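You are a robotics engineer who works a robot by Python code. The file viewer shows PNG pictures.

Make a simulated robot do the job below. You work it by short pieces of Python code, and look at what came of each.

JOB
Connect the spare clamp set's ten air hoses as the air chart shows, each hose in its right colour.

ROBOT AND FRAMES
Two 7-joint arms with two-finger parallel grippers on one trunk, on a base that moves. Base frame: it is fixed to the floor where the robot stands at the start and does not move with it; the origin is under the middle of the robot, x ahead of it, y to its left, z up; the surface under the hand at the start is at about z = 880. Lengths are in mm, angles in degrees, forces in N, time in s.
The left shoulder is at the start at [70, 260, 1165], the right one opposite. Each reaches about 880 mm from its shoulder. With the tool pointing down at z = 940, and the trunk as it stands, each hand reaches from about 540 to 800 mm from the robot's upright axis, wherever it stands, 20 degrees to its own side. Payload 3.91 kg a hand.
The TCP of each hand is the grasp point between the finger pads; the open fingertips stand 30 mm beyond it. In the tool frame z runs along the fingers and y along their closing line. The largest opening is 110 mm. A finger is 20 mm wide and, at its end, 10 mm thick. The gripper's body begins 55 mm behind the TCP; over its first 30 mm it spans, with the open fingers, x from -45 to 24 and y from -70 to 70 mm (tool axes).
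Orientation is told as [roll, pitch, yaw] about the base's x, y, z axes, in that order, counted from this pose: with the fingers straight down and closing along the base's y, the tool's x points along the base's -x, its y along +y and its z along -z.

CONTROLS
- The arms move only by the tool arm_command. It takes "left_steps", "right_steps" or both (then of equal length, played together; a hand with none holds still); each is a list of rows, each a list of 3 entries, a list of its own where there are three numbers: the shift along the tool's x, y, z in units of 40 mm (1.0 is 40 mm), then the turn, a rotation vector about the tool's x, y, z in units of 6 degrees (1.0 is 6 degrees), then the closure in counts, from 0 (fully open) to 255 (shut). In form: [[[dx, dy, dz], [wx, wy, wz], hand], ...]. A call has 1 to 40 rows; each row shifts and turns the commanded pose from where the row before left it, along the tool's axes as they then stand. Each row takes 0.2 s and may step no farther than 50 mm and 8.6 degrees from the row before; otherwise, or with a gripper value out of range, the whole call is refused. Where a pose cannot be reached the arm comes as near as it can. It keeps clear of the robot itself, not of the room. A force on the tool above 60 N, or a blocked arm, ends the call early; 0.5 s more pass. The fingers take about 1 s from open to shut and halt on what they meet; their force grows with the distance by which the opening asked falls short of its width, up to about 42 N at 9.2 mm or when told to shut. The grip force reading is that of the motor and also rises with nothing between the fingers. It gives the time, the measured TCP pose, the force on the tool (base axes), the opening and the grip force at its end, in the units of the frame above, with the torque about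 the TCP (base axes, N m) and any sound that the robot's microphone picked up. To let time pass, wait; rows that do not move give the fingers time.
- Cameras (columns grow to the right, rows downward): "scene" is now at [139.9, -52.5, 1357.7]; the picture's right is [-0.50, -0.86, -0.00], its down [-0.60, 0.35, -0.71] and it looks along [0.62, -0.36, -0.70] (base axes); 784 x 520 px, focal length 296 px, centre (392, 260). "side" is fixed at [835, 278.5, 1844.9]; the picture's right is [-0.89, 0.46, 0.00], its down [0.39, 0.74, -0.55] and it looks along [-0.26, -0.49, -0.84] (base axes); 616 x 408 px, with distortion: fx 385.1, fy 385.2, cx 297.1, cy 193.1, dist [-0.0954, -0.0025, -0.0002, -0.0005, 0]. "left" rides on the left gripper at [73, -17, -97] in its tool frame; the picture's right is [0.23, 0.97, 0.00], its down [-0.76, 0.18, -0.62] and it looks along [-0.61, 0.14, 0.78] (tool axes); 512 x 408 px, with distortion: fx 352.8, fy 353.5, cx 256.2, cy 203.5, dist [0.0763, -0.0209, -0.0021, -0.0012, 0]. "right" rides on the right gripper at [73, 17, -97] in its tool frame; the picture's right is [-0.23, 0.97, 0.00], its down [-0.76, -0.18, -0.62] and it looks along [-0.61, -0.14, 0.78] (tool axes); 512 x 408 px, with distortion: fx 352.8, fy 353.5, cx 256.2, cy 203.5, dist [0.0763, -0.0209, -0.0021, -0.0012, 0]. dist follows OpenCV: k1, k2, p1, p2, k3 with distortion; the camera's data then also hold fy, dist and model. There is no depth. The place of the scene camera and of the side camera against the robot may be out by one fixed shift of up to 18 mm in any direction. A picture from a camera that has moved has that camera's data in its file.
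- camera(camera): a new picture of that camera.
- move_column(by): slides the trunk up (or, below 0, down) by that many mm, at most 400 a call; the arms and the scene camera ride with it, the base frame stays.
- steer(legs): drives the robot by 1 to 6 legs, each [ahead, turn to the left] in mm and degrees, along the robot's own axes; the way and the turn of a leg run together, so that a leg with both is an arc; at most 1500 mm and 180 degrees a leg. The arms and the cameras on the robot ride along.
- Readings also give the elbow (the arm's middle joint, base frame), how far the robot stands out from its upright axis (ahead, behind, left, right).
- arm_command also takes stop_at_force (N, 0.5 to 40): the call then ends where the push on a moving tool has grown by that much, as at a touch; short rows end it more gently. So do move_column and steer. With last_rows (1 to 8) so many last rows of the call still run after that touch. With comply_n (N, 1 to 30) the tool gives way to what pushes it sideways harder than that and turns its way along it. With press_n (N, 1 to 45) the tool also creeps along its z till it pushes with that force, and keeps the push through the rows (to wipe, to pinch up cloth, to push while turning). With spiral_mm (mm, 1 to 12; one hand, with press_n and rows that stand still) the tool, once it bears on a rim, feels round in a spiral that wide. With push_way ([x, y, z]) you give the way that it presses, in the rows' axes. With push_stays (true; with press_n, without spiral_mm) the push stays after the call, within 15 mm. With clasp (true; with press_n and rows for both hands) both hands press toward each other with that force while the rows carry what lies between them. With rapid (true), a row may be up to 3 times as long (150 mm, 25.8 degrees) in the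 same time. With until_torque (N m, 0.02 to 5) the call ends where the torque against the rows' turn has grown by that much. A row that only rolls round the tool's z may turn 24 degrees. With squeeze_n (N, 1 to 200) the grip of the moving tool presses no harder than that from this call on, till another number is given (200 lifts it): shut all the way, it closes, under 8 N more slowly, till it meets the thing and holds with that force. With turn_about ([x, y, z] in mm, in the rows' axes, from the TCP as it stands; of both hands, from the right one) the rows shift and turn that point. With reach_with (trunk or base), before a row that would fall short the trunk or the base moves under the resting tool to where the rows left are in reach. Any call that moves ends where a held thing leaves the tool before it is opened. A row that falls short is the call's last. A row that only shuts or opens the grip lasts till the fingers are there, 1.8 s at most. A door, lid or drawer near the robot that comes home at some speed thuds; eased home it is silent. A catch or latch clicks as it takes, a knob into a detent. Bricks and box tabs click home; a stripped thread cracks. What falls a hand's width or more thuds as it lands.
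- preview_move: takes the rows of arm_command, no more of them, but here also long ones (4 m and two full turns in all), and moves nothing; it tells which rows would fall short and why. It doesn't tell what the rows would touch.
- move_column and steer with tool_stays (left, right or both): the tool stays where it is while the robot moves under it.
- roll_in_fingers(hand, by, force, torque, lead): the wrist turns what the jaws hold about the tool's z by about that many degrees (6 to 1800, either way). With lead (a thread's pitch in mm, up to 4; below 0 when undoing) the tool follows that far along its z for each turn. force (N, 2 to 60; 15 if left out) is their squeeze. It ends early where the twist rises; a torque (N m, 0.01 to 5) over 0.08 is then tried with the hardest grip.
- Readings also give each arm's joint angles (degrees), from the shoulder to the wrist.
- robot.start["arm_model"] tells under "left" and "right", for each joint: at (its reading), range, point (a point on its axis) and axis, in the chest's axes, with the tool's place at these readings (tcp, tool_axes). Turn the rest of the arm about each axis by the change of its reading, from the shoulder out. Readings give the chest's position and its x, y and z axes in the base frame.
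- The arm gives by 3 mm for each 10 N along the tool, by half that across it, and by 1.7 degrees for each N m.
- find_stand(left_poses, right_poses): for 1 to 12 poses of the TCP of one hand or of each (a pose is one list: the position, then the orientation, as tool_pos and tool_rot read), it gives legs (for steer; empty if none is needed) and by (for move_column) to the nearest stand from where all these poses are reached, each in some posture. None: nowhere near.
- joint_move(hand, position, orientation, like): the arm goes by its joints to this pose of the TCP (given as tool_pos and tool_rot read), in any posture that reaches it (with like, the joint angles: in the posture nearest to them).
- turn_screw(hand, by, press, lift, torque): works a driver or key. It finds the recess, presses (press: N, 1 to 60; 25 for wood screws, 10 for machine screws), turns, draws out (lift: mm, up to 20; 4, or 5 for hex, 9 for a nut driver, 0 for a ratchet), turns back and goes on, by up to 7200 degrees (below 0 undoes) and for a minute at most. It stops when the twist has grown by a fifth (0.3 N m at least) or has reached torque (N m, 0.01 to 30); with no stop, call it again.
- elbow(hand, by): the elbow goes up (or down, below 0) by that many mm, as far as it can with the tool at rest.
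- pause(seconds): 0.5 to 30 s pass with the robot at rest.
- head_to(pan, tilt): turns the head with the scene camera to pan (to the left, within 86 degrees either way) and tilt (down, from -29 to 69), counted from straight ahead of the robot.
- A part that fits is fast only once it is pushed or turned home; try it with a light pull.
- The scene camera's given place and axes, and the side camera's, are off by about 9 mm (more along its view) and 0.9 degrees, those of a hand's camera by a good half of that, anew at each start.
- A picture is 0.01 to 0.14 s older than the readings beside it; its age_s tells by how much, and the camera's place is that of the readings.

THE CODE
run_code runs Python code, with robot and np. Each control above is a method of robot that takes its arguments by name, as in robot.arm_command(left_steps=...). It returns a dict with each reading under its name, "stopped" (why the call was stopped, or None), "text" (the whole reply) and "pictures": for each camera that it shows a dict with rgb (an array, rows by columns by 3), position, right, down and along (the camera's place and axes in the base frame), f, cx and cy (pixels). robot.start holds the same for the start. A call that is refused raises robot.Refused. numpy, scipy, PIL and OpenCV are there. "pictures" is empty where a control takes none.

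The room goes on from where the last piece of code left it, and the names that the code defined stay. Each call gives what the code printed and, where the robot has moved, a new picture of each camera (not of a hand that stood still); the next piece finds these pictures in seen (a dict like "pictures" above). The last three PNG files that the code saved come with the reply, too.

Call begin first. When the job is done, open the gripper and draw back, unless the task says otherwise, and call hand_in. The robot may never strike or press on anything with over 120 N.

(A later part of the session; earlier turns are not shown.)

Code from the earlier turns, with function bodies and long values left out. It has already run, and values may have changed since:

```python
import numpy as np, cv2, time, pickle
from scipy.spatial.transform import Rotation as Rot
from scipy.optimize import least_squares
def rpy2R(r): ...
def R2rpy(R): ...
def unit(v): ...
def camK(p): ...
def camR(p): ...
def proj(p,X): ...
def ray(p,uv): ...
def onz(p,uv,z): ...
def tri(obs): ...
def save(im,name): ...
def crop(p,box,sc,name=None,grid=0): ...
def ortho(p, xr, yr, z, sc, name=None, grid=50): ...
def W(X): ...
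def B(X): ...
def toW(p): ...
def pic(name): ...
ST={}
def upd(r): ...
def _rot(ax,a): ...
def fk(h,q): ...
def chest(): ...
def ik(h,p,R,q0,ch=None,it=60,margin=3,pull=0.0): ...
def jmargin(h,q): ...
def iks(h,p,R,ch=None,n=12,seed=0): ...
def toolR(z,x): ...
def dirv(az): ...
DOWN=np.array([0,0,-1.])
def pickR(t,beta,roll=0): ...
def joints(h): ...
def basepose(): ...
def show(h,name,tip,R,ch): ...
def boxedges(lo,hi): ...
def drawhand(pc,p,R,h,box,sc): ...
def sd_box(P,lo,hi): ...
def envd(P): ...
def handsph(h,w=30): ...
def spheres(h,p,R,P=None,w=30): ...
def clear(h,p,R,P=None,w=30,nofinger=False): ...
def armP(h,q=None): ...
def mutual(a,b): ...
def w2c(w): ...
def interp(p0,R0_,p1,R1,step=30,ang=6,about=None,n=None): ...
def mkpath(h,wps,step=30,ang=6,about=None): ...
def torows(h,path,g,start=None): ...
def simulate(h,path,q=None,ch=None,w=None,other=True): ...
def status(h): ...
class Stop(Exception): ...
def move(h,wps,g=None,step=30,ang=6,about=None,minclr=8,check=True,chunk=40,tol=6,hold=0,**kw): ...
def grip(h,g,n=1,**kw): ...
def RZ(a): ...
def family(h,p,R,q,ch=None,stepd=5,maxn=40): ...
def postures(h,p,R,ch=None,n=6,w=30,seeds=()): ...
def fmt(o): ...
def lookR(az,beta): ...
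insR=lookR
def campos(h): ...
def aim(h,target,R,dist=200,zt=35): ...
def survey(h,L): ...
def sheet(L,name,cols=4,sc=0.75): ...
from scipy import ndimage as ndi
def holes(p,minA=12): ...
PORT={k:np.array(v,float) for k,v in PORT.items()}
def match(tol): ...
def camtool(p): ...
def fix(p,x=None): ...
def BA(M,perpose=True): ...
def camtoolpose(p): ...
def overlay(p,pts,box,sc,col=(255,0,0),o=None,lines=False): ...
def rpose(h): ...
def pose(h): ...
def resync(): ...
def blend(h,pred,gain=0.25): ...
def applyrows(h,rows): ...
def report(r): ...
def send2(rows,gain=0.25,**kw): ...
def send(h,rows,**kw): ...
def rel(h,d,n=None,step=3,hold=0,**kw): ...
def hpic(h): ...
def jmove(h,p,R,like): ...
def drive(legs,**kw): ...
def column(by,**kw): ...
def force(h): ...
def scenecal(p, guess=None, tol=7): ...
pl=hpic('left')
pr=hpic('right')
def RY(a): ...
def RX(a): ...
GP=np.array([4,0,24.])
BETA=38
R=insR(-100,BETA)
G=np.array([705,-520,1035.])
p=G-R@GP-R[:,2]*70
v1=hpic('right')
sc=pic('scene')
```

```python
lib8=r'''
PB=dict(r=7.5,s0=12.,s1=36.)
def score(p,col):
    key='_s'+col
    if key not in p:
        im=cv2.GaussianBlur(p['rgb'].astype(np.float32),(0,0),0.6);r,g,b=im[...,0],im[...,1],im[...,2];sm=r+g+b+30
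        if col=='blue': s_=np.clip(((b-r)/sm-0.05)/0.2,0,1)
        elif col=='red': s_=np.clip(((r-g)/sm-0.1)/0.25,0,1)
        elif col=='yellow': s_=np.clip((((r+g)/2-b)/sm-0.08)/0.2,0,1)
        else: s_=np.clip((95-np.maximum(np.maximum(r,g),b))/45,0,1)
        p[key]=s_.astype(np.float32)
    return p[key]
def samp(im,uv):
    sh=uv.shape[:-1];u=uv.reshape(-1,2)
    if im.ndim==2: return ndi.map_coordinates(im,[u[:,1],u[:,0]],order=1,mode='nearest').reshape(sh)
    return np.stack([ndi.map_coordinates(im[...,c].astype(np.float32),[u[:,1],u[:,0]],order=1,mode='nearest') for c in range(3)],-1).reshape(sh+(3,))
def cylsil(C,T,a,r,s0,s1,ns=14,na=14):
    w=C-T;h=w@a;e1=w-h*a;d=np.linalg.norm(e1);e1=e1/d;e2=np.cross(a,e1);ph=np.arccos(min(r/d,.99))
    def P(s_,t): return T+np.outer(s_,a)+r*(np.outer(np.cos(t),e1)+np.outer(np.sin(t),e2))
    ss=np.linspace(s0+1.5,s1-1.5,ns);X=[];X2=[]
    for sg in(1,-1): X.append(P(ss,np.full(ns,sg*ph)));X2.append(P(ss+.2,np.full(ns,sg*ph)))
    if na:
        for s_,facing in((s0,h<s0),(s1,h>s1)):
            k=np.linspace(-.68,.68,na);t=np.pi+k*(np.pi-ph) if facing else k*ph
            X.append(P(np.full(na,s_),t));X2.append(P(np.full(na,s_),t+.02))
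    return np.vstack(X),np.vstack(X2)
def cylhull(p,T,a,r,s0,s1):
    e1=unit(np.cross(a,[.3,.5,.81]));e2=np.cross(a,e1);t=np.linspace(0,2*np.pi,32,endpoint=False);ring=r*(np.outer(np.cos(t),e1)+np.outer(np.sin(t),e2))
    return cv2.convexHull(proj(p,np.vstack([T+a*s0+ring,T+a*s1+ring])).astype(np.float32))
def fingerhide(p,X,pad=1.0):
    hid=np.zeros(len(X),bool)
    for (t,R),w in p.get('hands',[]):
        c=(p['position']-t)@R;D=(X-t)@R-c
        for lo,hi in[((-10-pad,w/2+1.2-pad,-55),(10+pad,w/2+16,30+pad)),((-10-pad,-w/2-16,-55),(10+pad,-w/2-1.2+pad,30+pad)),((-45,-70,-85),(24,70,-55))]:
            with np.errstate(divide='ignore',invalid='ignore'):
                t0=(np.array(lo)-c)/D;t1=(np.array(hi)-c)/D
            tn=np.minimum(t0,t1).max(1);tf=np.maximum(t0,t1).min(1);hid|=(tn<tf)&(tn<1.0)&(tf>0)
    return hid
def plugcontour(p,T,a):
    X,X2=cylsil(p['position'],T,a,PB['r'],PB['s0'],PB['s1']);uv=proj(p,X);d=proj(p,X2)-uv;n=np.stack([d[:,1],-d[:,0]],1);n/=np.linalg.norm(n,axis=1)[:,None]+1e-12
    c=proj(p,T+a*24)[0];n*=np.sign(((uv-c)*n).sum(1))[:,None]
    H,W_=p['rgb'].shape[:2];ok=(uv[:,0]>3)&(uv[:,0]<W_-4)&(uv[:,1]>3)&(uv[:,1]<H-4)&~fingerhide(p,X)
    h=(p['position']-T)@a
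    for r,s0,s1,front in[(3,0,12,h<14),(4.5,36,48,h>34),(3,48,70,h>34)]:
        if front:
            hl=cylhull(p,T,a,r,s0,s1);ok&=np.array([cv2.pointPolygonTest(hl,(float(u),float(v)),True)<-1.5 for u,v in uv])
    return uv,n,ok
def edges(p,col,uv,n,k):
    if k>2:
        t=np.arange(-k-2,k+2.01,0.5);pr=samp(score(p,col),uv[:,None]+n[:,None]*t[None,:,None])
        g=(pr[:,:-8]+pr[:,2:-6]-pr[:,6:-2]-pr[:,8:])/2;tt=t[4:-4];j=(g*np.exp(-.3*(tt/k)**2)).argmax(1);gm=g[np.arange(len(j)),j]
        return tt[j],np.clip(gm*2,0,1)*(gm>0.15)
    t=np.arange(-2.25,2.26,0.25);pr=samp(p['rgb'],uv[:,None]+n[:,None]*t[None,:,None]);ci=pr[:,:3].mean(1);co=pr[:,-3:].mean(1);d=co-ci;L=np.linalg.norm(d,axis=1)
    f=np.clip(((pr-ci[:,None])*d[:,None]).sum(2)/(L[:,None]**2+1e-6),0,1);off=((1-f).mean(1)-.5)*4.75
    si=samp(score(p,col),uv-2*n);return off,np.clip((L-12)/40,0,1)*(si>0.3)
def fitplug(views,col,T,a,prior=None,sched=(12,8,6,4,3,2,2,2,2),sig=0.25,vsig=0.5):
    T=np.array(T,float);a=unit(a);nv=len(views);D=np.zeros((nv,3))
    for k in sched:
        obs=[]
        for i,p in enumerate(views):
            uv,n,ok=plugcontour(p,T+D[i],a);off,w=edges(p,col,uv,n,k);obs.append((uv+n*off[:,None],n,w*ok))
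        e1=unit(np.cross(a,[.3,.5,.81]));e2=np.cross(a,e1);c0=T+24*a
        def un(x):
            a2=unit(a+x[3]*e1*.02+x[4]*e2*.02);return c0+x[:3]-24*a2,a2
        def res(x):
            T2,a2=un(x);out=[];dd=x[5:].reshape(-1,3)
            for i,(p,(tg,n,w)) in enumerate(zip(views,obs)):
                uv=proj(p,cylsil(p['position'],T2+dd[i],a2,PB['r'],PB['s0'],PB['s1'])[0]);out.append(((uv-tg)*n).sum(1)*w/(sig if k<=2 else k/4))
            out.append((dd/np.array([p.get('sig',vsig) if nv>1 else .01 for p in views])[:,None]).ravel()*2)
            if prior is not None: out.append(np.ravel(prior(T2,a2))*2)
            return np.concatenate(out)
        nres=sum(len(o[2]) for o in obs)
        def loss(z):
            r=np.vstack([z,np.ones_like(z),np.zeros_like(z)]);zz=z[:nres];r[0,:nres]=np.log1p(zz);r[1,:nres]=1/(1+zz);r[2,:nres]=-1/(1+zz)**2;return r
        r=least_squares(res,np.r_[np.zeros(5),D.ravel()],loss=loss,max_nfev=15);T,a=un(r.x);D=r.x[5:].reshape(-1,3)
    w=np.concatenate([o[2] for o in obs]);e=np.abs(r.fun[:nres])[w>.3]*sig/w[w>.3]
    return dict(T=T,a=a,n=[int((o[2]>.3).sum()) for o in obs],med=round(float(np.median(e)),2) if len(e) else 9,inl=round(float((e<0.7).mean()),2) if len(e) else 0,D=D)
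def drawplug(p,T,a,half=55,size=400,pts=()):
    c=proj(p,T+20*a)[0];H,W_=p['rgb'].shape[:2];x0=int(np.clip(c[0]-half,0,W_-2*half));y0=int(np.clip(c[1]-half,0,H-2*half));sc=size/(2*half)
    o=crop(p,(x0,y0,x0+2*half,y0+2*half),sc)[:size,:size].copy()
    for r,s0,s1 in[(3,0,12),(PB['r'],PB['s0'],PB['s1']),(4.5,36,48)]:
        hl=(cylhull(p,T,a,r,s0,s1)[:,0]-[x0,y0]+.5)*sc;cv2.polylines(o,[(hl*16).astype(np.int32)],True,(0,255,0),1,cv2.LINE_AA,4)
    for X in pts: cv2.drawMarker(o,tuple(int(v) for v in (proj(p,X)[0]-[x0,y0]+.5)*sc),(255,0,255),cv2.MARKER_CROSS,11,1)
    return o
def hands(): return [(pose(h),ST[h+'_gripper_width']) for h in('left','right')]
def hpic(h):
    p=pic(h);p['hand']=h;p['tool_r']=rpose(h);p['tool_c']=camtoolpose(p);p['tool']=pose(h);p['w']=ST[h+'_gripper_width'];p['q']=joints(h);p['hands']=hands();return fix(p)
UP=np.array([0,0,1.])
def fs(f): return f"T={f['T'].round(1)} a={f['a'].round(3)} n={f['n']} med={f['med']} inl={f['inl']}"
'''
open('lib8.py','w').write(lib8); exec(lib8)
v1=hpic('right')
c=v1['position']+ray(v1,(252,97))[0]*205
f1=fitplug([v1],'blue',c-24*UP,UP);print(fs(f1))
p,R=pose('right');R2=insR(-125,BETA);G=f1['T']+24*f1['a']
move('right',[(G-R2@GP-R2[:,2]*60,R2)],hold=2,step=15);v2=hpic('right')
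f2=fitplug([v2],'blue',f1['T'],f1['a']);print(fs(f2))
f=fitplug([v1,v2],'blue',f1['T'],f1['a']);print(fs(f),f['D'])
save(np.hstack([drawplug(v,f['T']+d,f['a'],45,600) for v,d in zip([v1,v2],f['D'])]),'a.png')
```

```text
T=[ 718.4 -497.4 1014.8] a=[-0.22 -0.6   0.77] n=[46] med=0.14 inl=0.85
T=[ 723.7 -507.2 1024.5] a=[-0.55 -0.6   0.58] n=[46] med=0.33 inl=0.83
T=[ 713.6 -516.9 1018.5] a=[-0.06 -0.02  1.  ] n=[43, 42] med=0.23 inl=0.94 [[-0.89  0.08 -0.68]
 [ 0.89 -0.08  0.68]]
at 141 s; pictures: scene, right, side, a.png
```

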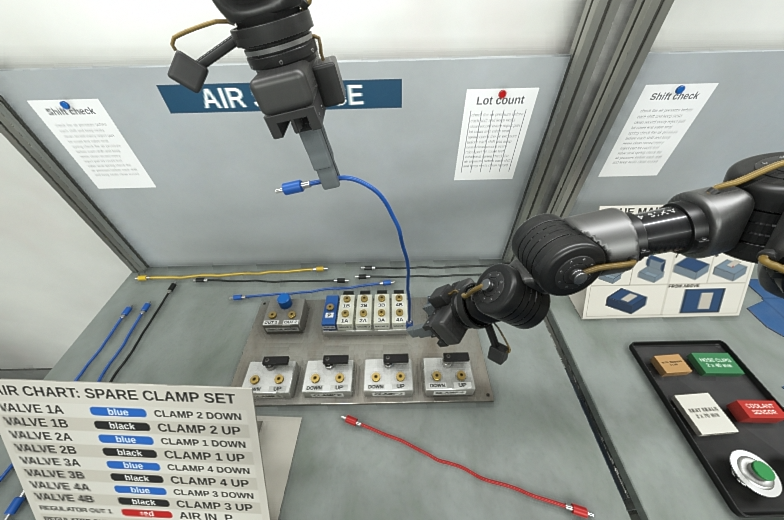

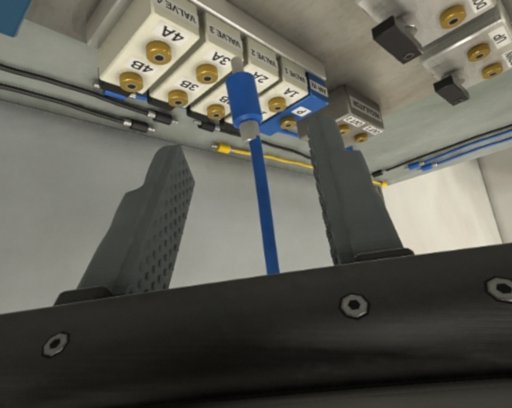

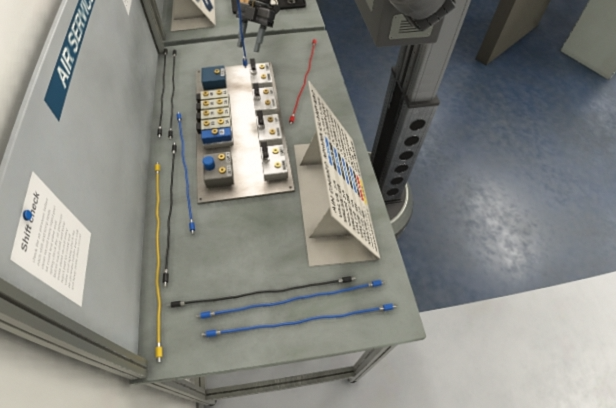

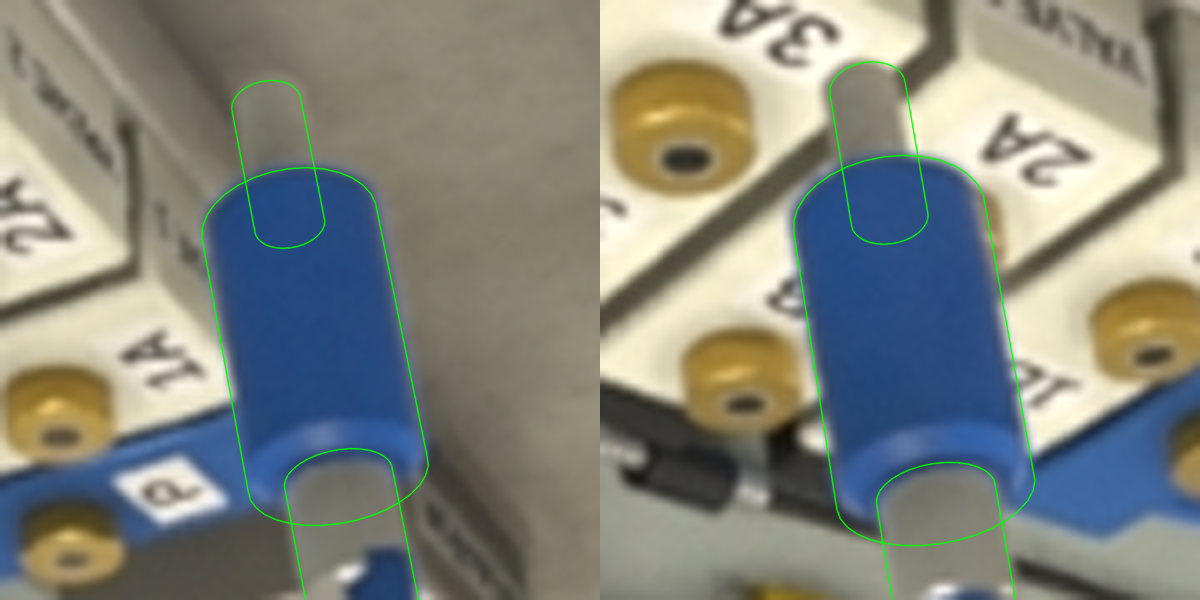

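```python
def axR(a,az,beta=None):
    b=np.radians(BETA if beta is None else beta);a=unit(a);h=dirv(az) if np.isscalar(az) else np.array(az,float);h=unit(h-a*(h@a))
    return toolR(-a*np.cos(b)-h*np.sin(b),-a*np.sin(b)+h*np.cos(b))
def intool(h,T,a):
    p,R=pose(h);return R.T@(T-p),R.T@a
R3=axR(f['a'],-100);G=f['T']+24*f['a']
move('right',[(G-R3@GP-R3[:,2]*40,R3),(G-R3@GP,R3)],step=12,hold=2,g=w2c(36));v3=hpic('right')
f=fitplug([v1,v2,v3],'blue',f['T'],f['a']);print(fs(f),f['D'])
Tt,at=intool('right',f['T']+f['D'][2],f['a']);print('centre in tool',Tt+24*at,'axis',at,np.degrees(np.arctan2(-at[0],-at[2])))
save(np.hstack([drawplug(v,f['T']+d,f['a'],60,500) for v,d in zip([v1,v2,v3],f['D'])]),'a.png')
```

```text
T=[ 708.9 -522.4 1020.8] a=[-0.04  0.02  1.  ] n=[39, 16, 32] med=0.19 inl=0.85 [[ 1.19 -0.01  0.32]
 [ 0.18 -0.21 -0.04]
 [-1.37  0.21 -0.28]]
centre in tool [ 6.51  4.83 18.9 ] axis [-0.65 -0.02 -0.76] 40.635367292510985
at 147 s; pictures: scene, right, side, a.png
```

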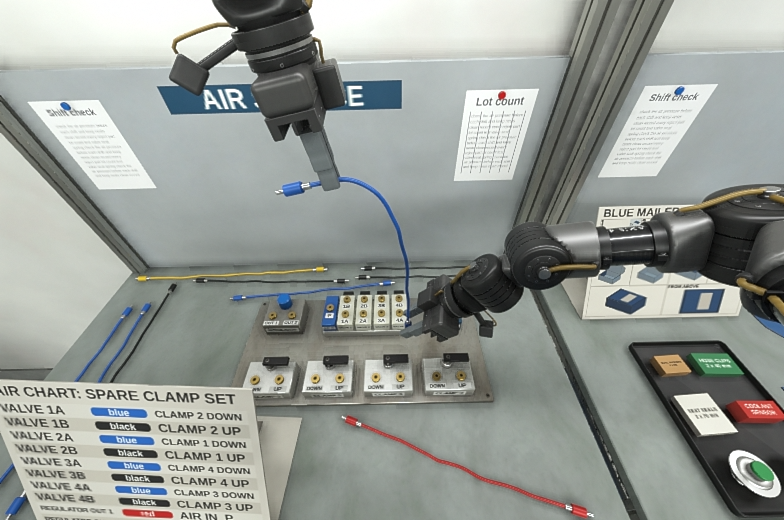

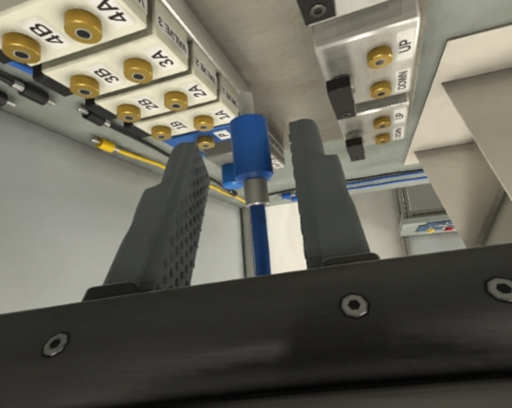

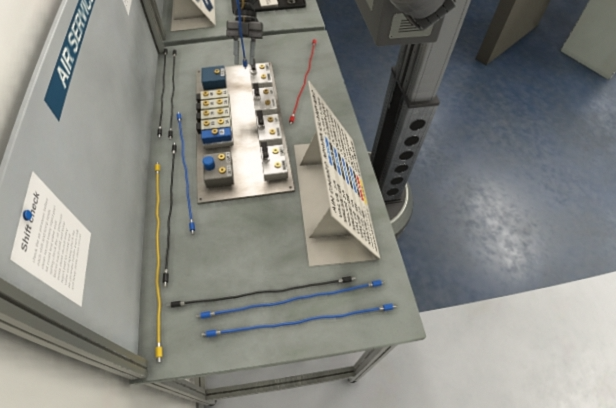

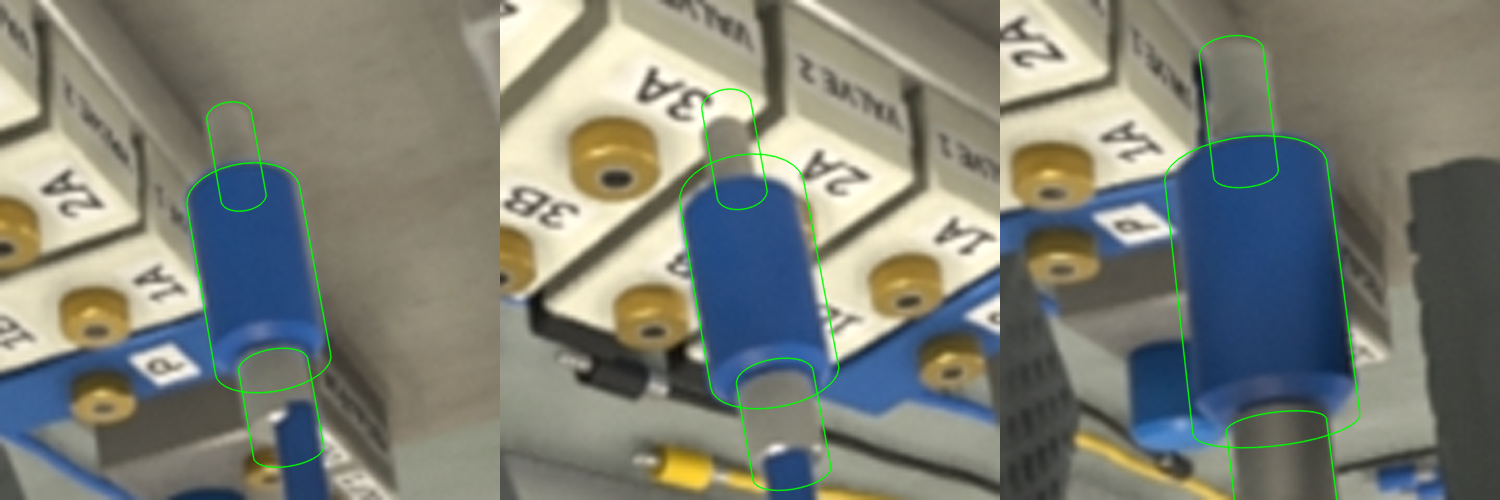

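```python
VS=[]
for i in range(8):
    v=hpic('right');ff=fitplug([v],'blue',f['T']+f['D'][2],f['a'],prior=lambda T,a:(a-UP)[:2]/0.03,sched=(10,6,3,2,2));VS.append((v,ff))
    Tt,at=intool('right',ff['T'],ff['a']);print(ST['time'],(Tt+24*at).round(1),proj(v,ff['T']+24*ff['a'])[0].round(1),fs(ff))
    upd(robot.pause(seconds=0.5))
save(np.hstack([drawplug(v,ff['T'],ff['a'],60,380) for v,ff in VS[::2]]),'a.png')
```

```text
146.3 [ 0.9  2.2 31.2] [250.3 149.4] T=[ 711.7 -510.2 1014.8] a=[-0.  0.  1.] n=[42] med=0.38 inl=0.86
147.1 [ 7.2  6.9 16.2] [257.9 153. ] T=[ 704.2 -523.6 1022. ] a=[-0.  0.  1.] n=[16] med=0.24 inl=0.81
147.7 [ 1.   2.5 30.8] [251.  149.6] T=[ 711.4 -510.4 1015. ] a=[-0.  0.  1.] n=[42] med=0.29 inl=0.86
148.3 [ 8.3  8.7 13.4] [262.  153.3] T=[ 702.  -525.8 1023.3] a=[-0.  0.  1.] n=[20] med=1.24 inl=0.15
148.8 [ 1.   3.  30.6] [252.1 149.6] T=[ 710.8 -510.5 1015.1] a=[-0.  0.  1.] n=[43] med=0.28 inl=0.84
149.4 [ 8.4  8.6 13.3] [261.9 153.2] T=[ 702.  -526.  1023.3] a=[-0.  0.  1.] n=[25] med=1.23 inl=0.2
150.0 [ 1.4  4.1 29.7] [254.3 149.4] T=[ 709.6 -511.2 1015.5] a=[-0.  0.  1.] n=[42] med=0.29 inl=0.9
150.5 [ 7.   7.9 16.5] [260.7 152.4] T=[ 703.3 -523.  1021.8] a=[-0.  0.  1.] n=[28] med=1.02 inl=0.21
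at 151 s; pictures: scene, side, a.png
```

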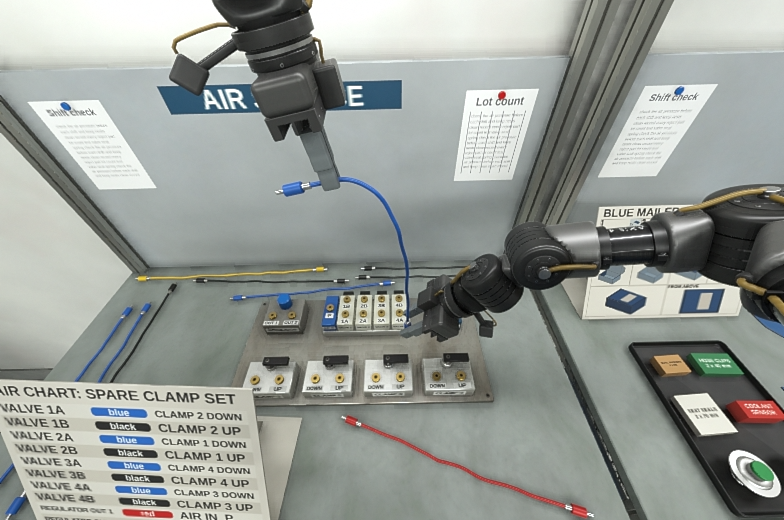

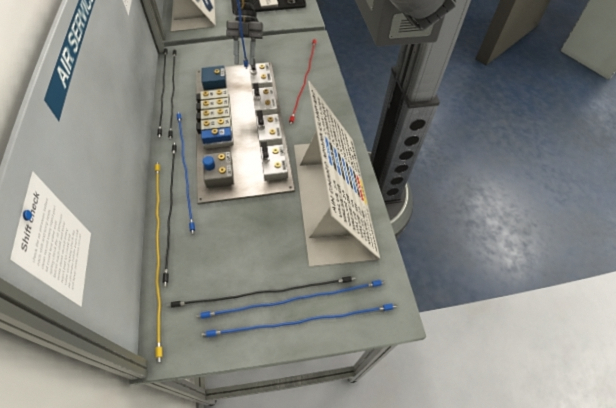

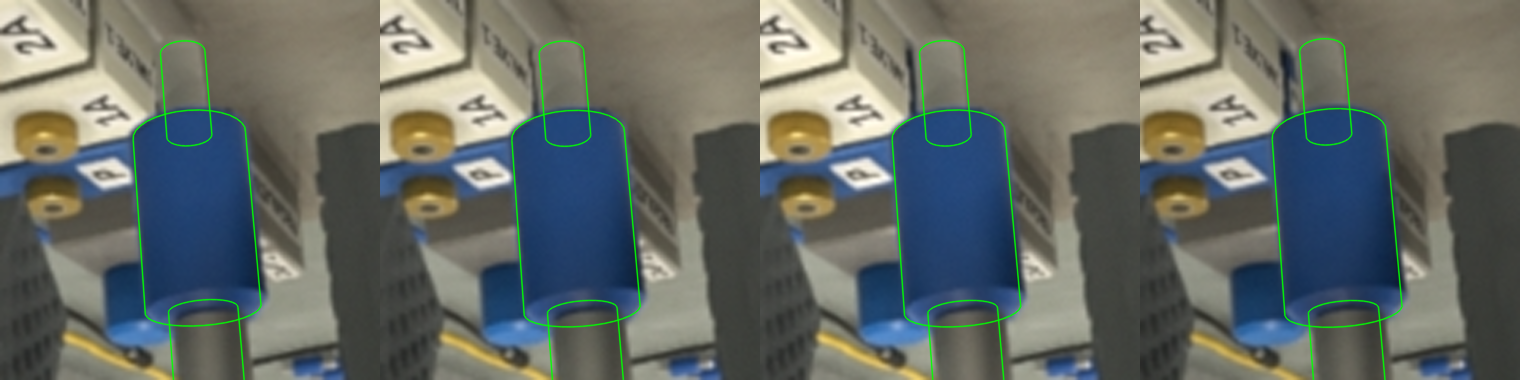

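```python
t0=time.time();upd(robot.pause(seconds=30));print(time.time()-t0)
VS=[]
for i in range(6):
    v=hpic('right');VS.append(v);s_=score(v,'blue')[118:172,225:290]
    print(ST['time'],np.round(ndi.center_of_mass(s_[10:30]),2),s_[10:30].sum()/20)
    upd(robot.pause(seconds=0.8))
save(np.hstack([crop(v,(205,80,305,230),5,grid=20) for v in VS[:3]]),'a.png')
```

```text
26.112890005111694
181.1 [ 8.86 30.47] 40.867424
181.9 [ 8.85 30.43] 40.868053
182.7 [ 8.86 30.47] 40.728302
183.5 [ 8.86 30.49] 40.82824
184.3 [ 8.86 30.47] 40.734962
185.1 [ 8.86 30.46] 40.827076
at 186 s; pictures: scene, side, a.png
```

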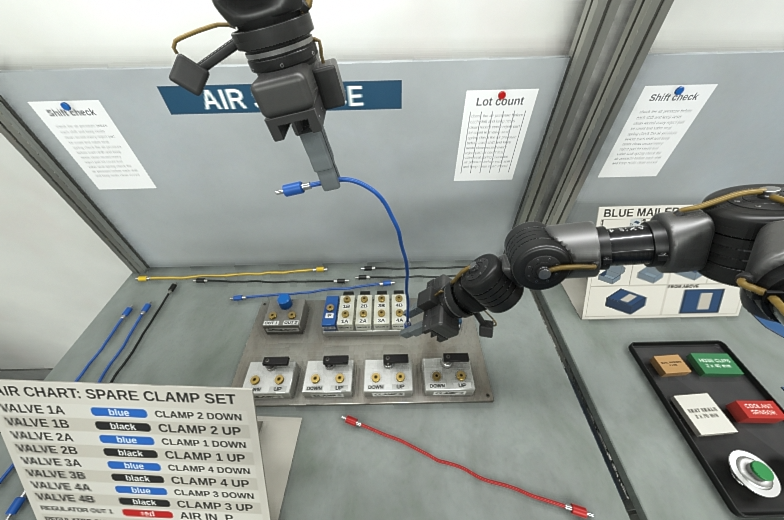

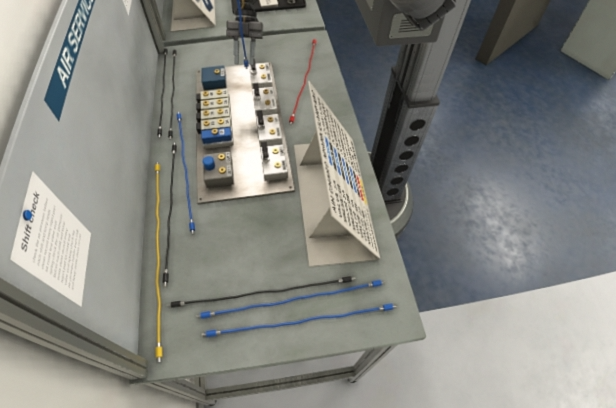

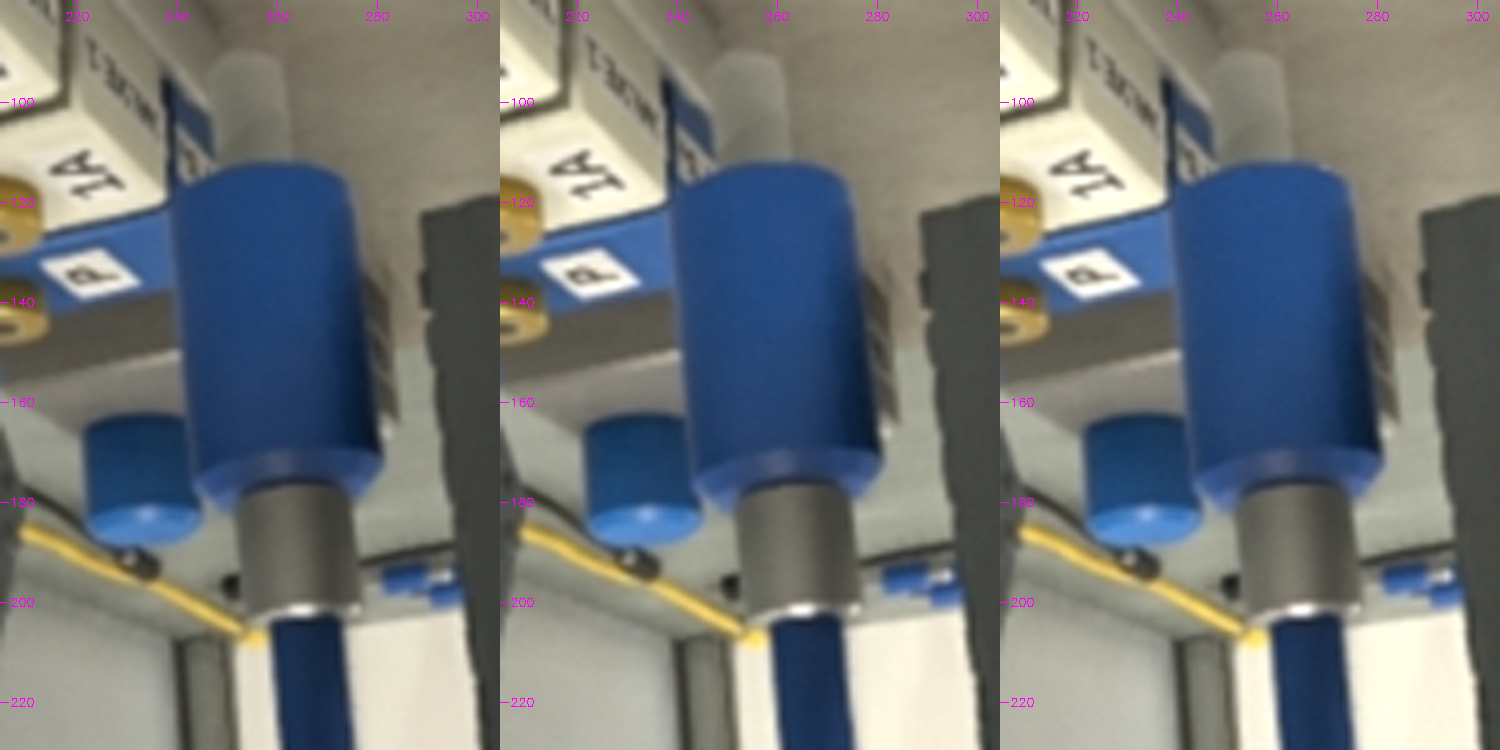

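```python
G=np.array([707.,-517,1042]);HV=[VS[-1]]
move('right',[(pose('right')[0]-pose('right')[1][:,2]*45,None)],step=8,g=w2c(60))
for az,be,d in [(-135,45,35),(-70,50,35),(-100,38,35)]:
    R=insR(az,be);move('right',[(G-R@GP-R[:,2]*d,R)],step=10,ang=3);upd(robot.pause(seconds=6));HV.append(hpic('right'));print(chest()[0])
lib9=r'''
PB=dict(r=7.5,s0=12.,s1=34.3,s2=36.3,rf=4.5,s3=48.,rt=3.,rh=3.,rc=5.5)
def feats(C,T,a,h0):
    w=C-T;h=w@a;e1=w-h*a;d=np.linalg.norm(e1);e1=e1/d;e2=np.cross(a,e1);b=PB;F=[]
    def side(r,lo,hi,n,kind):
        ph=np.arccos(min(r/d,.99));ss=np.linspace(lo,hi,n)
        for sg in(1,-1): F.append(np.stack([ss,np.full(n,r),np.full(n,sg*ph),np.full(n,kind),np.zeros(n)],1))
    def arc(r,s_,near,ext,n,kind,out):
        t=np.linspace(-ext,ext,n)+(0 if near else np.pi);F.append(np.stack([np.full(n,s_),np.full(n,r),t,np.full(n,kind),np.full(n,out)],1))
    side(b['r'],b['s0']+2,b['s1']-1.5,12,1)
    arc(b['r']-.3,b['s0'],h0>b['s0'],.95,11,1,-1)
    if h0>55: arc(b['rf'],b['s2'],True,.75,5,1,1);arc(b['rh'],b['s3'],True,.6,3,2,-1)
    elif h0>-35: arc(b['rc'],b['s2'],True,.75,5,1,1);arc(b['rf'],b['s3'],True,.4,3,2,-1)
    else: arc(b['r'],b['s1'],True,.9,9,1,1);arc(b['rf'],b['s3'],True,.4,3,2,-1)
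    side(b['rt'],2,8 if h0>40 else 9.5,5,0);side(b['rf'],40.5,46,4,0);arc(b['rt']-.6,0,h0>0,.6,3,0,-1)
    F=np.vstack(F);rad=np.outer(np.cos(F[:,2]),e1)+np.outer(np.sin(F[:,2]),e2);X=T+np.outer(F[:,0],a)+F[:,1:2]*rad
    tang=np.where(F[:,4:5]==0,a[None],np.cross(a,rad));outw=np.where(F[:,4:5]==0,rad,F[:,4:5]*a[None])
    return X,tang,outw,F
def plugcontour(p,T,a):
    h0=(p['position']-T)@a;X,tg,ow,F=feats(p['position'],T,a,h0);uv=proj(p,X);d=proj(p,X+.2*tg)-uv;n=np.stack([d[:,1],-d[:,0]],1);n/=np.linalg.norm(n,axis=1)[:,None]+1e-12
    n*=np.sign(((proj(p,X+.2*ow)-uv)*n).sum(1))[:,None]
    H,W_=p['rgb'].shape[:2];ok=(uv[:,0]>3)&(uv[:,0]<W_-4)&(uv[:,1]>3)&(uv[:,1]<H-4)&~fingerhide(p,X)
    if h0<=PB['s0']:
        hl=cylhull(p,T,a,3,0,12);ok&=np.array([not(F[i,0]==PB['s0'] and cv2.pointPolygonTest(hl,(float(u),float(v)),True)>-1.5) for i,(u,v) in enumerate(uv)])
    return uv,n,ok,F[:,3],h0
def fitplug(views,col,T,a,prior=None,sched=(12,8,6,4,3,2,2,2,2),sig=0.3,vsig=0.5,dims=()):
    T=np.array(T,float);a=unit(a);nv=len(views);D=np.zeros((nv,3))
    for k in sched:
        obs=[]
        for i,p in enumerate(views):
            uv,n,ok,kind,h0=plugcontour(p,T+D[i],a);off,w=edges(p,col,uv,n,k)
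            if k>2: w=w*(kind>0)
            else:
                off,w0=edges0(p,uv,n);w=np.where(kind>0,w,w0*.5)
            obs.append((uv+n*off[:,None],n,w*ok,h0))
        e1=unit(np.cross(a,[.3,.5,.81]));e2=np.cross(a,e1);c0=T+24*a;dm=list(dims) if k<=2 else []
        def un(x):
            for j,nm in enumerate(dm): PB[nm]=x[5+3*nv+j]
            a2=unit(a+x[3]*e1*.02+x[4]*e2*.02);return c0+x[:3]-24*a2,a2
        def res(x):
            T2,a2=un(x);out=[];dd=x[5:5+3*nv].reshape(-1,3)
            for i,(p,(tg,n,w,h0)) in enumerate(zip(views,obs)):
                uv=proj(p,feats(p['position'],T2+dd[i],a2,h0)[0]);out.append(((uv-tg)*n).sum(1)*w/(sig if k<=2 else k/4))
            out.append((dd/np.array([p.get('sig',vsig) if nv>1 else .01 for p in views])[:,None]).ravel()*2)
            if prior is not None: out.append(np.ravel(prior(T2,a2))*2)
            return np.concatenate(out)
        nres=sum(len(o[2]) for o in obs)
        def loss(z):
            r=np.vstack([z,np.ones_like(z),np.zeros_like(z)]);zz=z[:nres];r[0,:nres]=np.log1p(zz);r[1,:nres]=1/(1+zz);r[2,:nres]=-1/(1+zz)**2;return r
        r=least_squares(res,np.r_[np.zeros(5),D.ravel(),[PB[nm] for nm in dm]],loss=loss,max_nfev=20);T,a=un(r.x);D=r.x[5:5+3*nv].reshape(-1,3)
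    w=np.concatenate([o[2] for o in obs]);e=np.abs(r.fun[:nres])[w>.3]*sig/w[w>.3]
    return dict(T=T,a=a,n=[int((o[2]>.3).sum()) for o in obs],med=round(float(np.median(e)),2) if len(e) else 9,inl=round(float((e<0.7).mean()),2) if len(e) else 0,D=D)
def edges0(p,uv,n):
    t=np.arange(-2.25,2.26,0.25);pr=samp(p['rgb'],uv[:,None]+n[:,None]*t[None,:,None]);ci=pr[:,:3].mean(1);co=pr[:,-3:].mean(1);d=co-ci;L=np.linalg.norm(d,axis=1)
    f=np.clip(((pr-ci[:,None])*d[:,None]).sum(2)/(L[:,None]**2+1e-6),0,1);return ((1-f).mean(1)-.5)*4.75,np.clip((L-10)/35,0,1)
def drawplug(p,T,a,half=55,size=400,pts=()):
    c=proj(p,T+22*a)[0];H,W_=p['rgb'].shape[:2];x0=int(np.clip(c[0]-half,0,W_-2*half));y0=int(np.clip(c[1]-half,0,H-2*half));sc=size/(2*half)
    o=np.zeros((size,size,3),np.uint8);q=crop(p,(x0,y0,x0+2*half,y0+2*half),sc)[:size,:size];o[:q.shape[0],:q.shape[1]]=q
    uv,n,ok,kind,h0=plugcontour(p,T,a)
    for u,k in zip(uv,ok): cv2.circle(o,tuple(int(v) for v in (u-[x0,y0]+.5)*sc*16),24,(0,255,0) if k else (255,128,0),-1,cv2.LINE_AA,4)
    for X in pts: cv2.drawMarker(o,tuple(int(v) for v in (proj(p,X)[0]-[x0,y0]+.5)*sc),(255,0,255),cv2.MARKER_CROSS,11,1)
    return o
'''
open('lib9.py','w').write(lib9); exec(lib9)
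vert=lambda T,a:(a-UP)[:2]/0.1
f=fitplug(HV,'blue',G-24*UP,UP,prior=vert);print(fs(f),f['D'])
f=fitplug(HV,'blue',f['T'],f['a'],sched=(3,2,2,2,2,2),dims=('r','s0','s2','rf','s3','rt'));print(fs(f),f['D'],PB)
save(np.hstack([drawplug(v,f['T']+d,f['a'],65,390) for v,d in zip(HV,f['D'])]),'a.png')
for v in HV: print(fs(fitplug([v],'blue',f['T'],f['a'],sched=(4,3,2,2,2,2))))
```

```text
[ 225.72 -488.33 1392.8 ]
[ 225.59 -488.58 1393.8 ]
[ 227.04 -489.79 1391.8 ]
T=[ 706.6 -516.4 1017.4] a=[-0.02  0.03  1.  ] n=[51, 59, 58, 53] med=0.24 inl=0.84 [[-0.07  0.06 -0.01]
 [ 0.46 -0.12  0.22]
 [-0.27 -0.02 -0.43]
 [-0.12  0.09  0.22]]
T=[ 706.3 -517.  1018. ] a=[-0.02  0.03  1.  ] n=[55, 59, 61, 55] med=0.14 inl=0.91 [[-0.12 -0.05  0.06]
 [ 0.22  0.02  0.15]
 [ 0.09 -0.14 -0.42]
 [-0.2   0.18  0.22]] {'r': np.float64(7.25167100415048), 's0': np.float64(11.599117175999758), 's1': 34.3, 's2': np.float64(36.132856667945084), 'rf': np.float64(4.51184945054523), 's3': np.float64(45.77382498922295), 'rt': np.float64(3.1763838933427193), 'rh': 3.0, 'rc': 5.5}
T=[ 706.8 -515.2 1016.9] a=[-0.01  0.06  1.  ] n=[53] med=0.31 inl=0.87
T=[ 709.1 -515.2 1017. ] a=[-0.02  0.04  1.  ] n=[61] med=0.33 inl=0.85
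T=[ 705.2 -511.9 1015.6] a=[-0.03  0.06  1.  ] n=[56] med=0.45 inl=0.82
T=[ 706.8 -514.2 1016. ] a=[-0.    0.08  1.  ] n=[56] med=0.3 inl=0.86
at 216 s; pictures: scene, right, side, a.png
```

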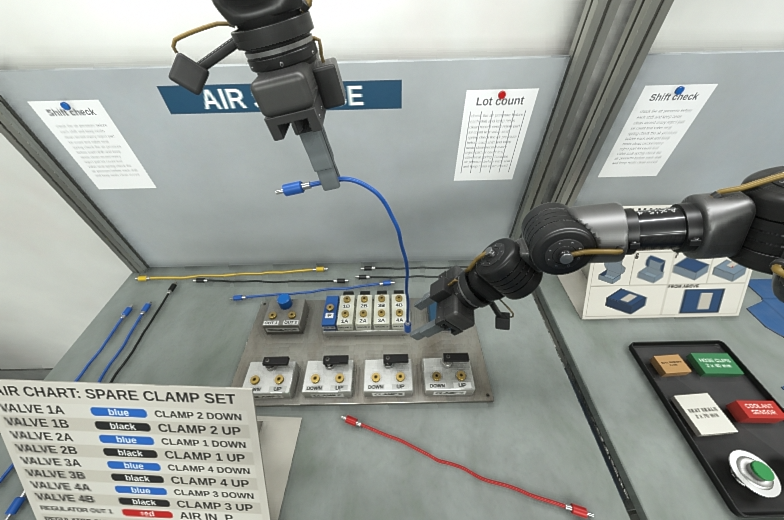

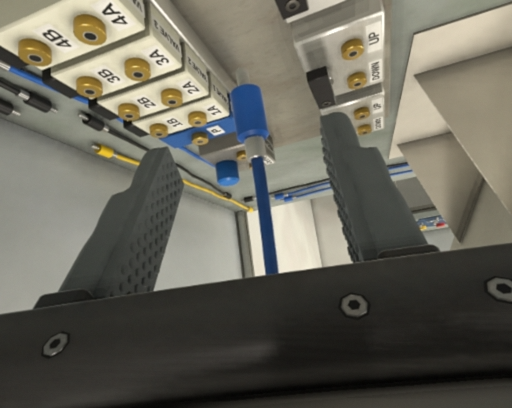

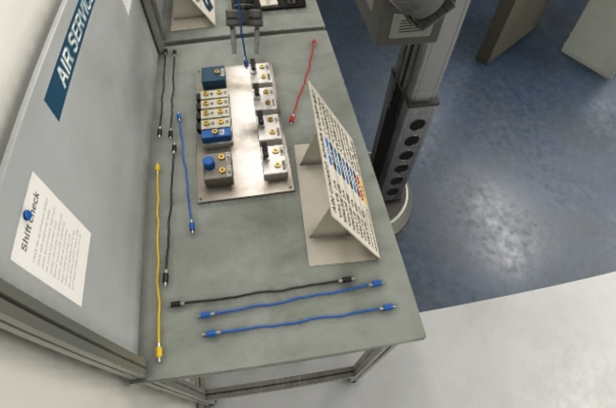

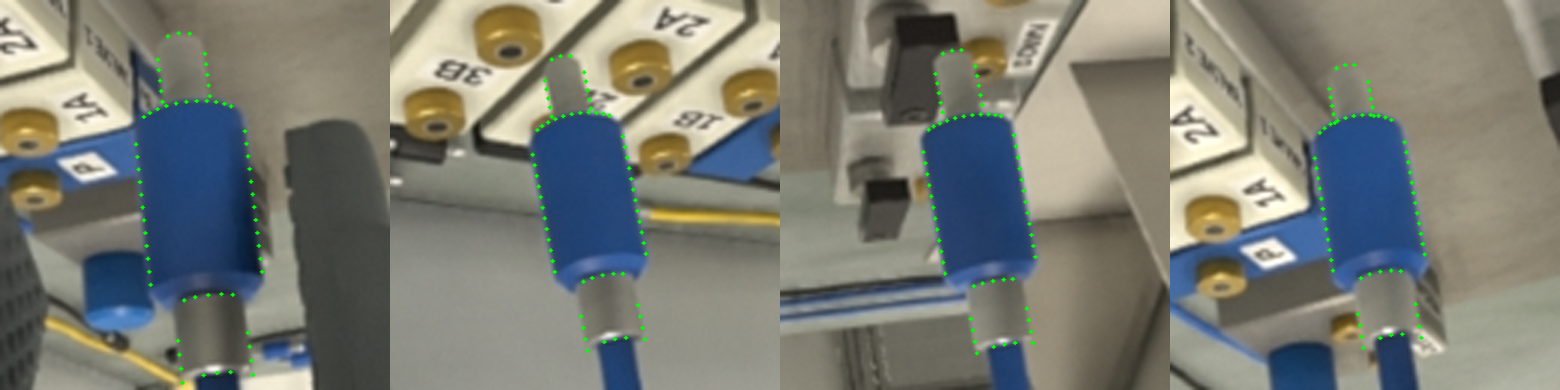

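```python
PB.update(r=7.3,s0=11.6,s1=34.1,s2=36.1,rf=4.5,s3=45.8,rt=3.1)
FINE=(3,2,2,2,2,2,2,2,2)
for v in HV: print(fs(fitplug([v],'blue',f['T'],f['a'],sched=FINE[1:])))
R3=axR(f['a'],-100);G=f['T']+f['D'][3]+24*f['a']
move('right',[(G-R3@GP,R3)],step=8,hold=2,g=w2c(30));v3=hpic('right')
f3=fitplug([HV[1],HV[3],v3],'blue',f['T'],f['a'],sched=(6,4)+FINE);print(fs(f3),f3['D'])
def pose_in(h,f,i=-1):
    Tt,at=intool(h,f['T']+f['D'][i],f['a']);print('  in tool: centre',(Tt+24*at).round(2),'beta',np.degrees(np.arctan2(-at[0],-at[2])).round(1),'ay',at[1].round(3));return Tt,at
Tt,at=pose_in('right',f3)
err=Tt+24*at-GP
if np.linalg.norm(err)<4:
    rel('right',pose('right')[1]@err,hold=1)
    grip('right',255,n=6);print(status('right'))
    v4=hpic('right');p,R=pose('right')
    f4=fitplug([v4],'blue',p+R@(GP-24*at),R@at,sched=(4,)+FINE);print(fs(f4));pose_in('right',f4)
    save(np.hstack([drawplug(v3,f3['T']+f3['D'][-1],f3['a'],70,600),drawplug(v4,f4['T'],f4['a'],70,600)]),'a.png')
```

```text
T=[ 706.2 -517.  1018. ] a=[-0.02  0.04  1.  ] n=[55] med=0.15 inl=0.96
T=[ 706.7 -516.8 1017.9] a=[-0.01  0.04  1.  ] n=[59] med=0.16 inl=0.88
T=[ 706.3 -516.7 1017.5] a=[-0.02  0.03  1.  ] n=[60] med=0.14 inl=0.98
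T=[ 706.6 -515.7 1016.9] a=[-0.02  0.07  1.  ] n=[55] med=0.11 inl=0.85
T=[ 706.5 -516.6 1018.1] a=[-0.02  0.03  1.  ] n=[59, 55, 57] med=0.17 inl=0.93 [[ 0.31 -0.15  0.04]
 [-0.21  0.06  0.08]
 [-0.1   0.09 -0.12]]
  in tool: centre [ 4.04 -0.08 24.21] beta 38.0 ay 0.003
right: p=[ 703.4 -526.6 1063.9] z=[ 0.12  0.58 -0.8 ] x=[-0.12 -0.79 -0.59] F=[-0.4 -0.1 -0.4] w=13.1 gf=41.3 q=[  85.   28. -108.  112.  -36.  -12.   84.] elb=[ 642. -903. 1350.] clr=(111.6, 'cam', 'levers')
T=[ 705.6 -516.1 1017.4] a=[-0.02  0.01  1.  ] n=[38] med=0.12 inl=0.97
  in tool: centre [ 4.51  0.68 24.62] beta 37.2 ay -0.003
at 221 s; pictures: scene, right, side, a.png
```

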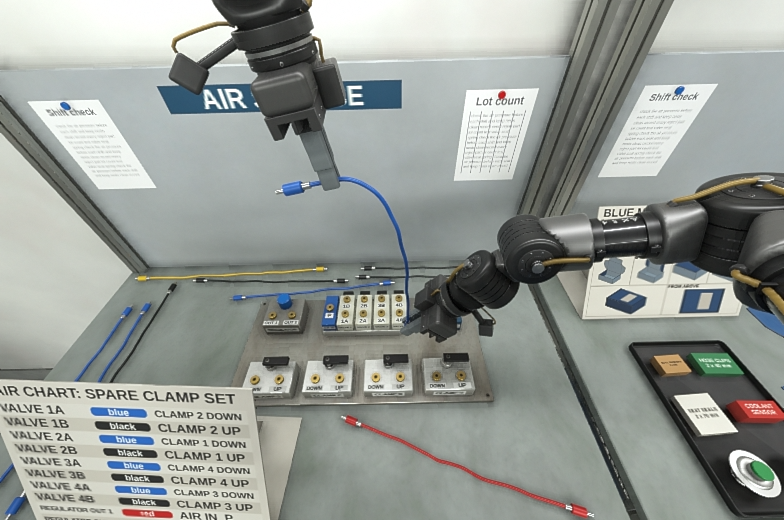

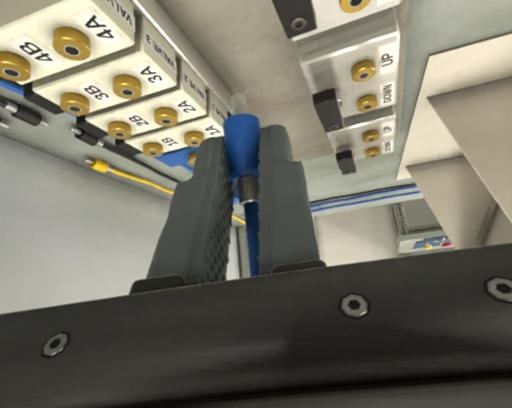

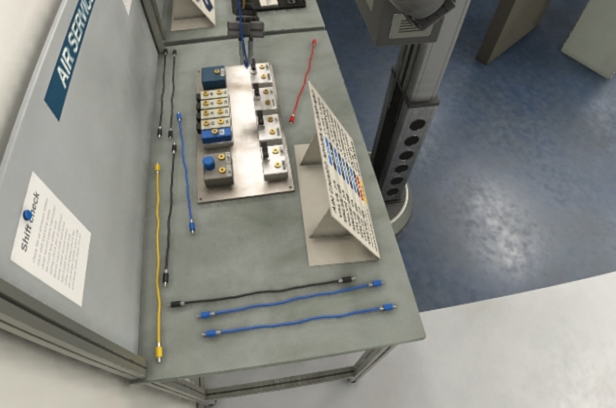

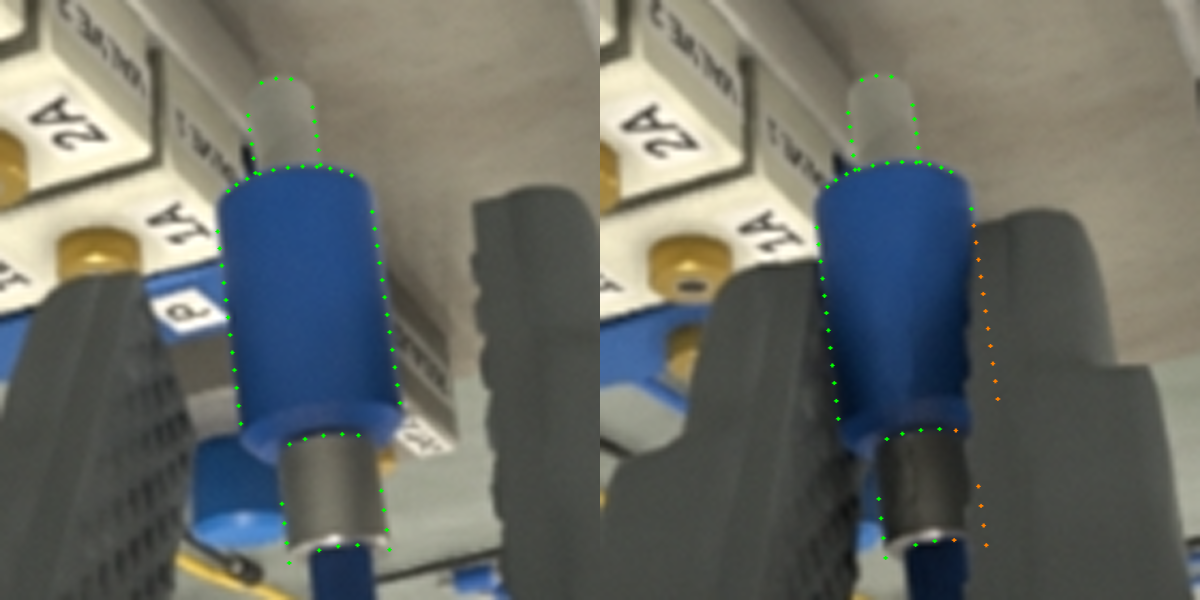

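```python
lib10=r'''
from scipy.optimize import minimize
HM=dict(k=4e6,m=400.)   # EI/(rho g) in mm^3, plug mass in mm of hose
def elastica(p0,d0,L,end=None,dend=None,N=20,init=None,tail=46):
    # clamped at p0 along d0; free end carries a plug, or end clamped at point end arriving along dend
    ds=L/N;d0=unit(d0);p0=np.array(p0,float)
    if init is None:
        t=(np.arange(N)+.5)/N
        if end is None: side=unit(np.r_[d0[:2],0]+1e-3);init=d0[None]*(1-t[:,None])**2+side*2*(t*(1-t))[:,None]+DOWN*(t**2)[:,None]*2
        else: side=unit(np.array(end)-p0);init=d0[None]*(1-t[:,None])**2+side*2*(t*(1-t))[:,None]+unit(dend)*(t**2)[:,None]
    def E(x):
        v=x.reshape(N,3);n=np.linalg.norm(v,axis=1)[:,None];u=v/n;g=np.zeros_like(u);kk=HM['k']/ds
        du=np.diff(u,axis=0);e=.5*kk*(du**2).sum();g[1:]+=kk*du;g[:-1]-=kk*du
        e+=kk*((u[0]-d0)**2).sum();g[0]+=2*kk*(u[0]-d0)
        wz=ds*(L-(np.arange(N)+.5)*ds+(HM['m'] if end is None else 0))
        if end is None: wz[-1]+=HM['m']*tail/2
        e+=(wz*u[:,2]).sum();g[:,2]+=wz
        if end is not None:
            r=p0+ds*u.sum(0)-end;e+=100*(r**2).sum();g+=200*r*ds;de=u[-1]-unit(dend);e+=kk*(de**2).sum();g[-1]+=2*kk*de
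        g=(g-u*(g*u).sum(1)[:,None])/n;return e/1e4,g.ravel()/1e4
    r=minimize(E,(init/np.linalg.norm(init,axis=1)[:,None]).ravel(),jac=True,method='L-BFGS-B',options=dict(maxiter=2000,ftol=1e-12))
    u=r.x.reshape(N,3);u=u/np.linalg.norm(u,axis=1)[:,None]
    return np.vstack([p0,p0+ds*np.cumsum(u,0)]),u
'''
open('lib10.py','w').write(lib10); exec(lib10)
sc=pic('scene');p,R=pose('left');g0=p+R@[0,0,26]
o=crop(sc,(250,130,470,350),4)
for (k,m),c in zip([(2e6,400),(2.5e6,400),(1.2e6,150)],[(255,0,0),(0,255,0),(255,255,0)]):
    HM.update(k=k,m=m);d0=-R[:,0];C,u=elastica(g0+10*d0,d0,489-82-46);print(k,m,(C[-1]+46*u[-1]).round(),u[-1])
    overlay(sc,np.vstack([C,C[-1]+46*u[-1]]),(250,130,470,350),4,c,o,True)
overlay(sc,np.array(list(PORT.values())),(250,130,470,350),4,(255,0,255),o)
save(o,'a.png')
```

```text
2000000.0 400 [ 707. -508. 1016.] [ 0.   -0.01 -1.  ]
2500000.0 400 [ 708. -519. 1021.] [ 0.   -0.01 -1.  ]
1200000.0 150 [ 707. -506. 1015.] [ 0.   -0.01 -1.  ]
at 221 s; pictures: a.png
```

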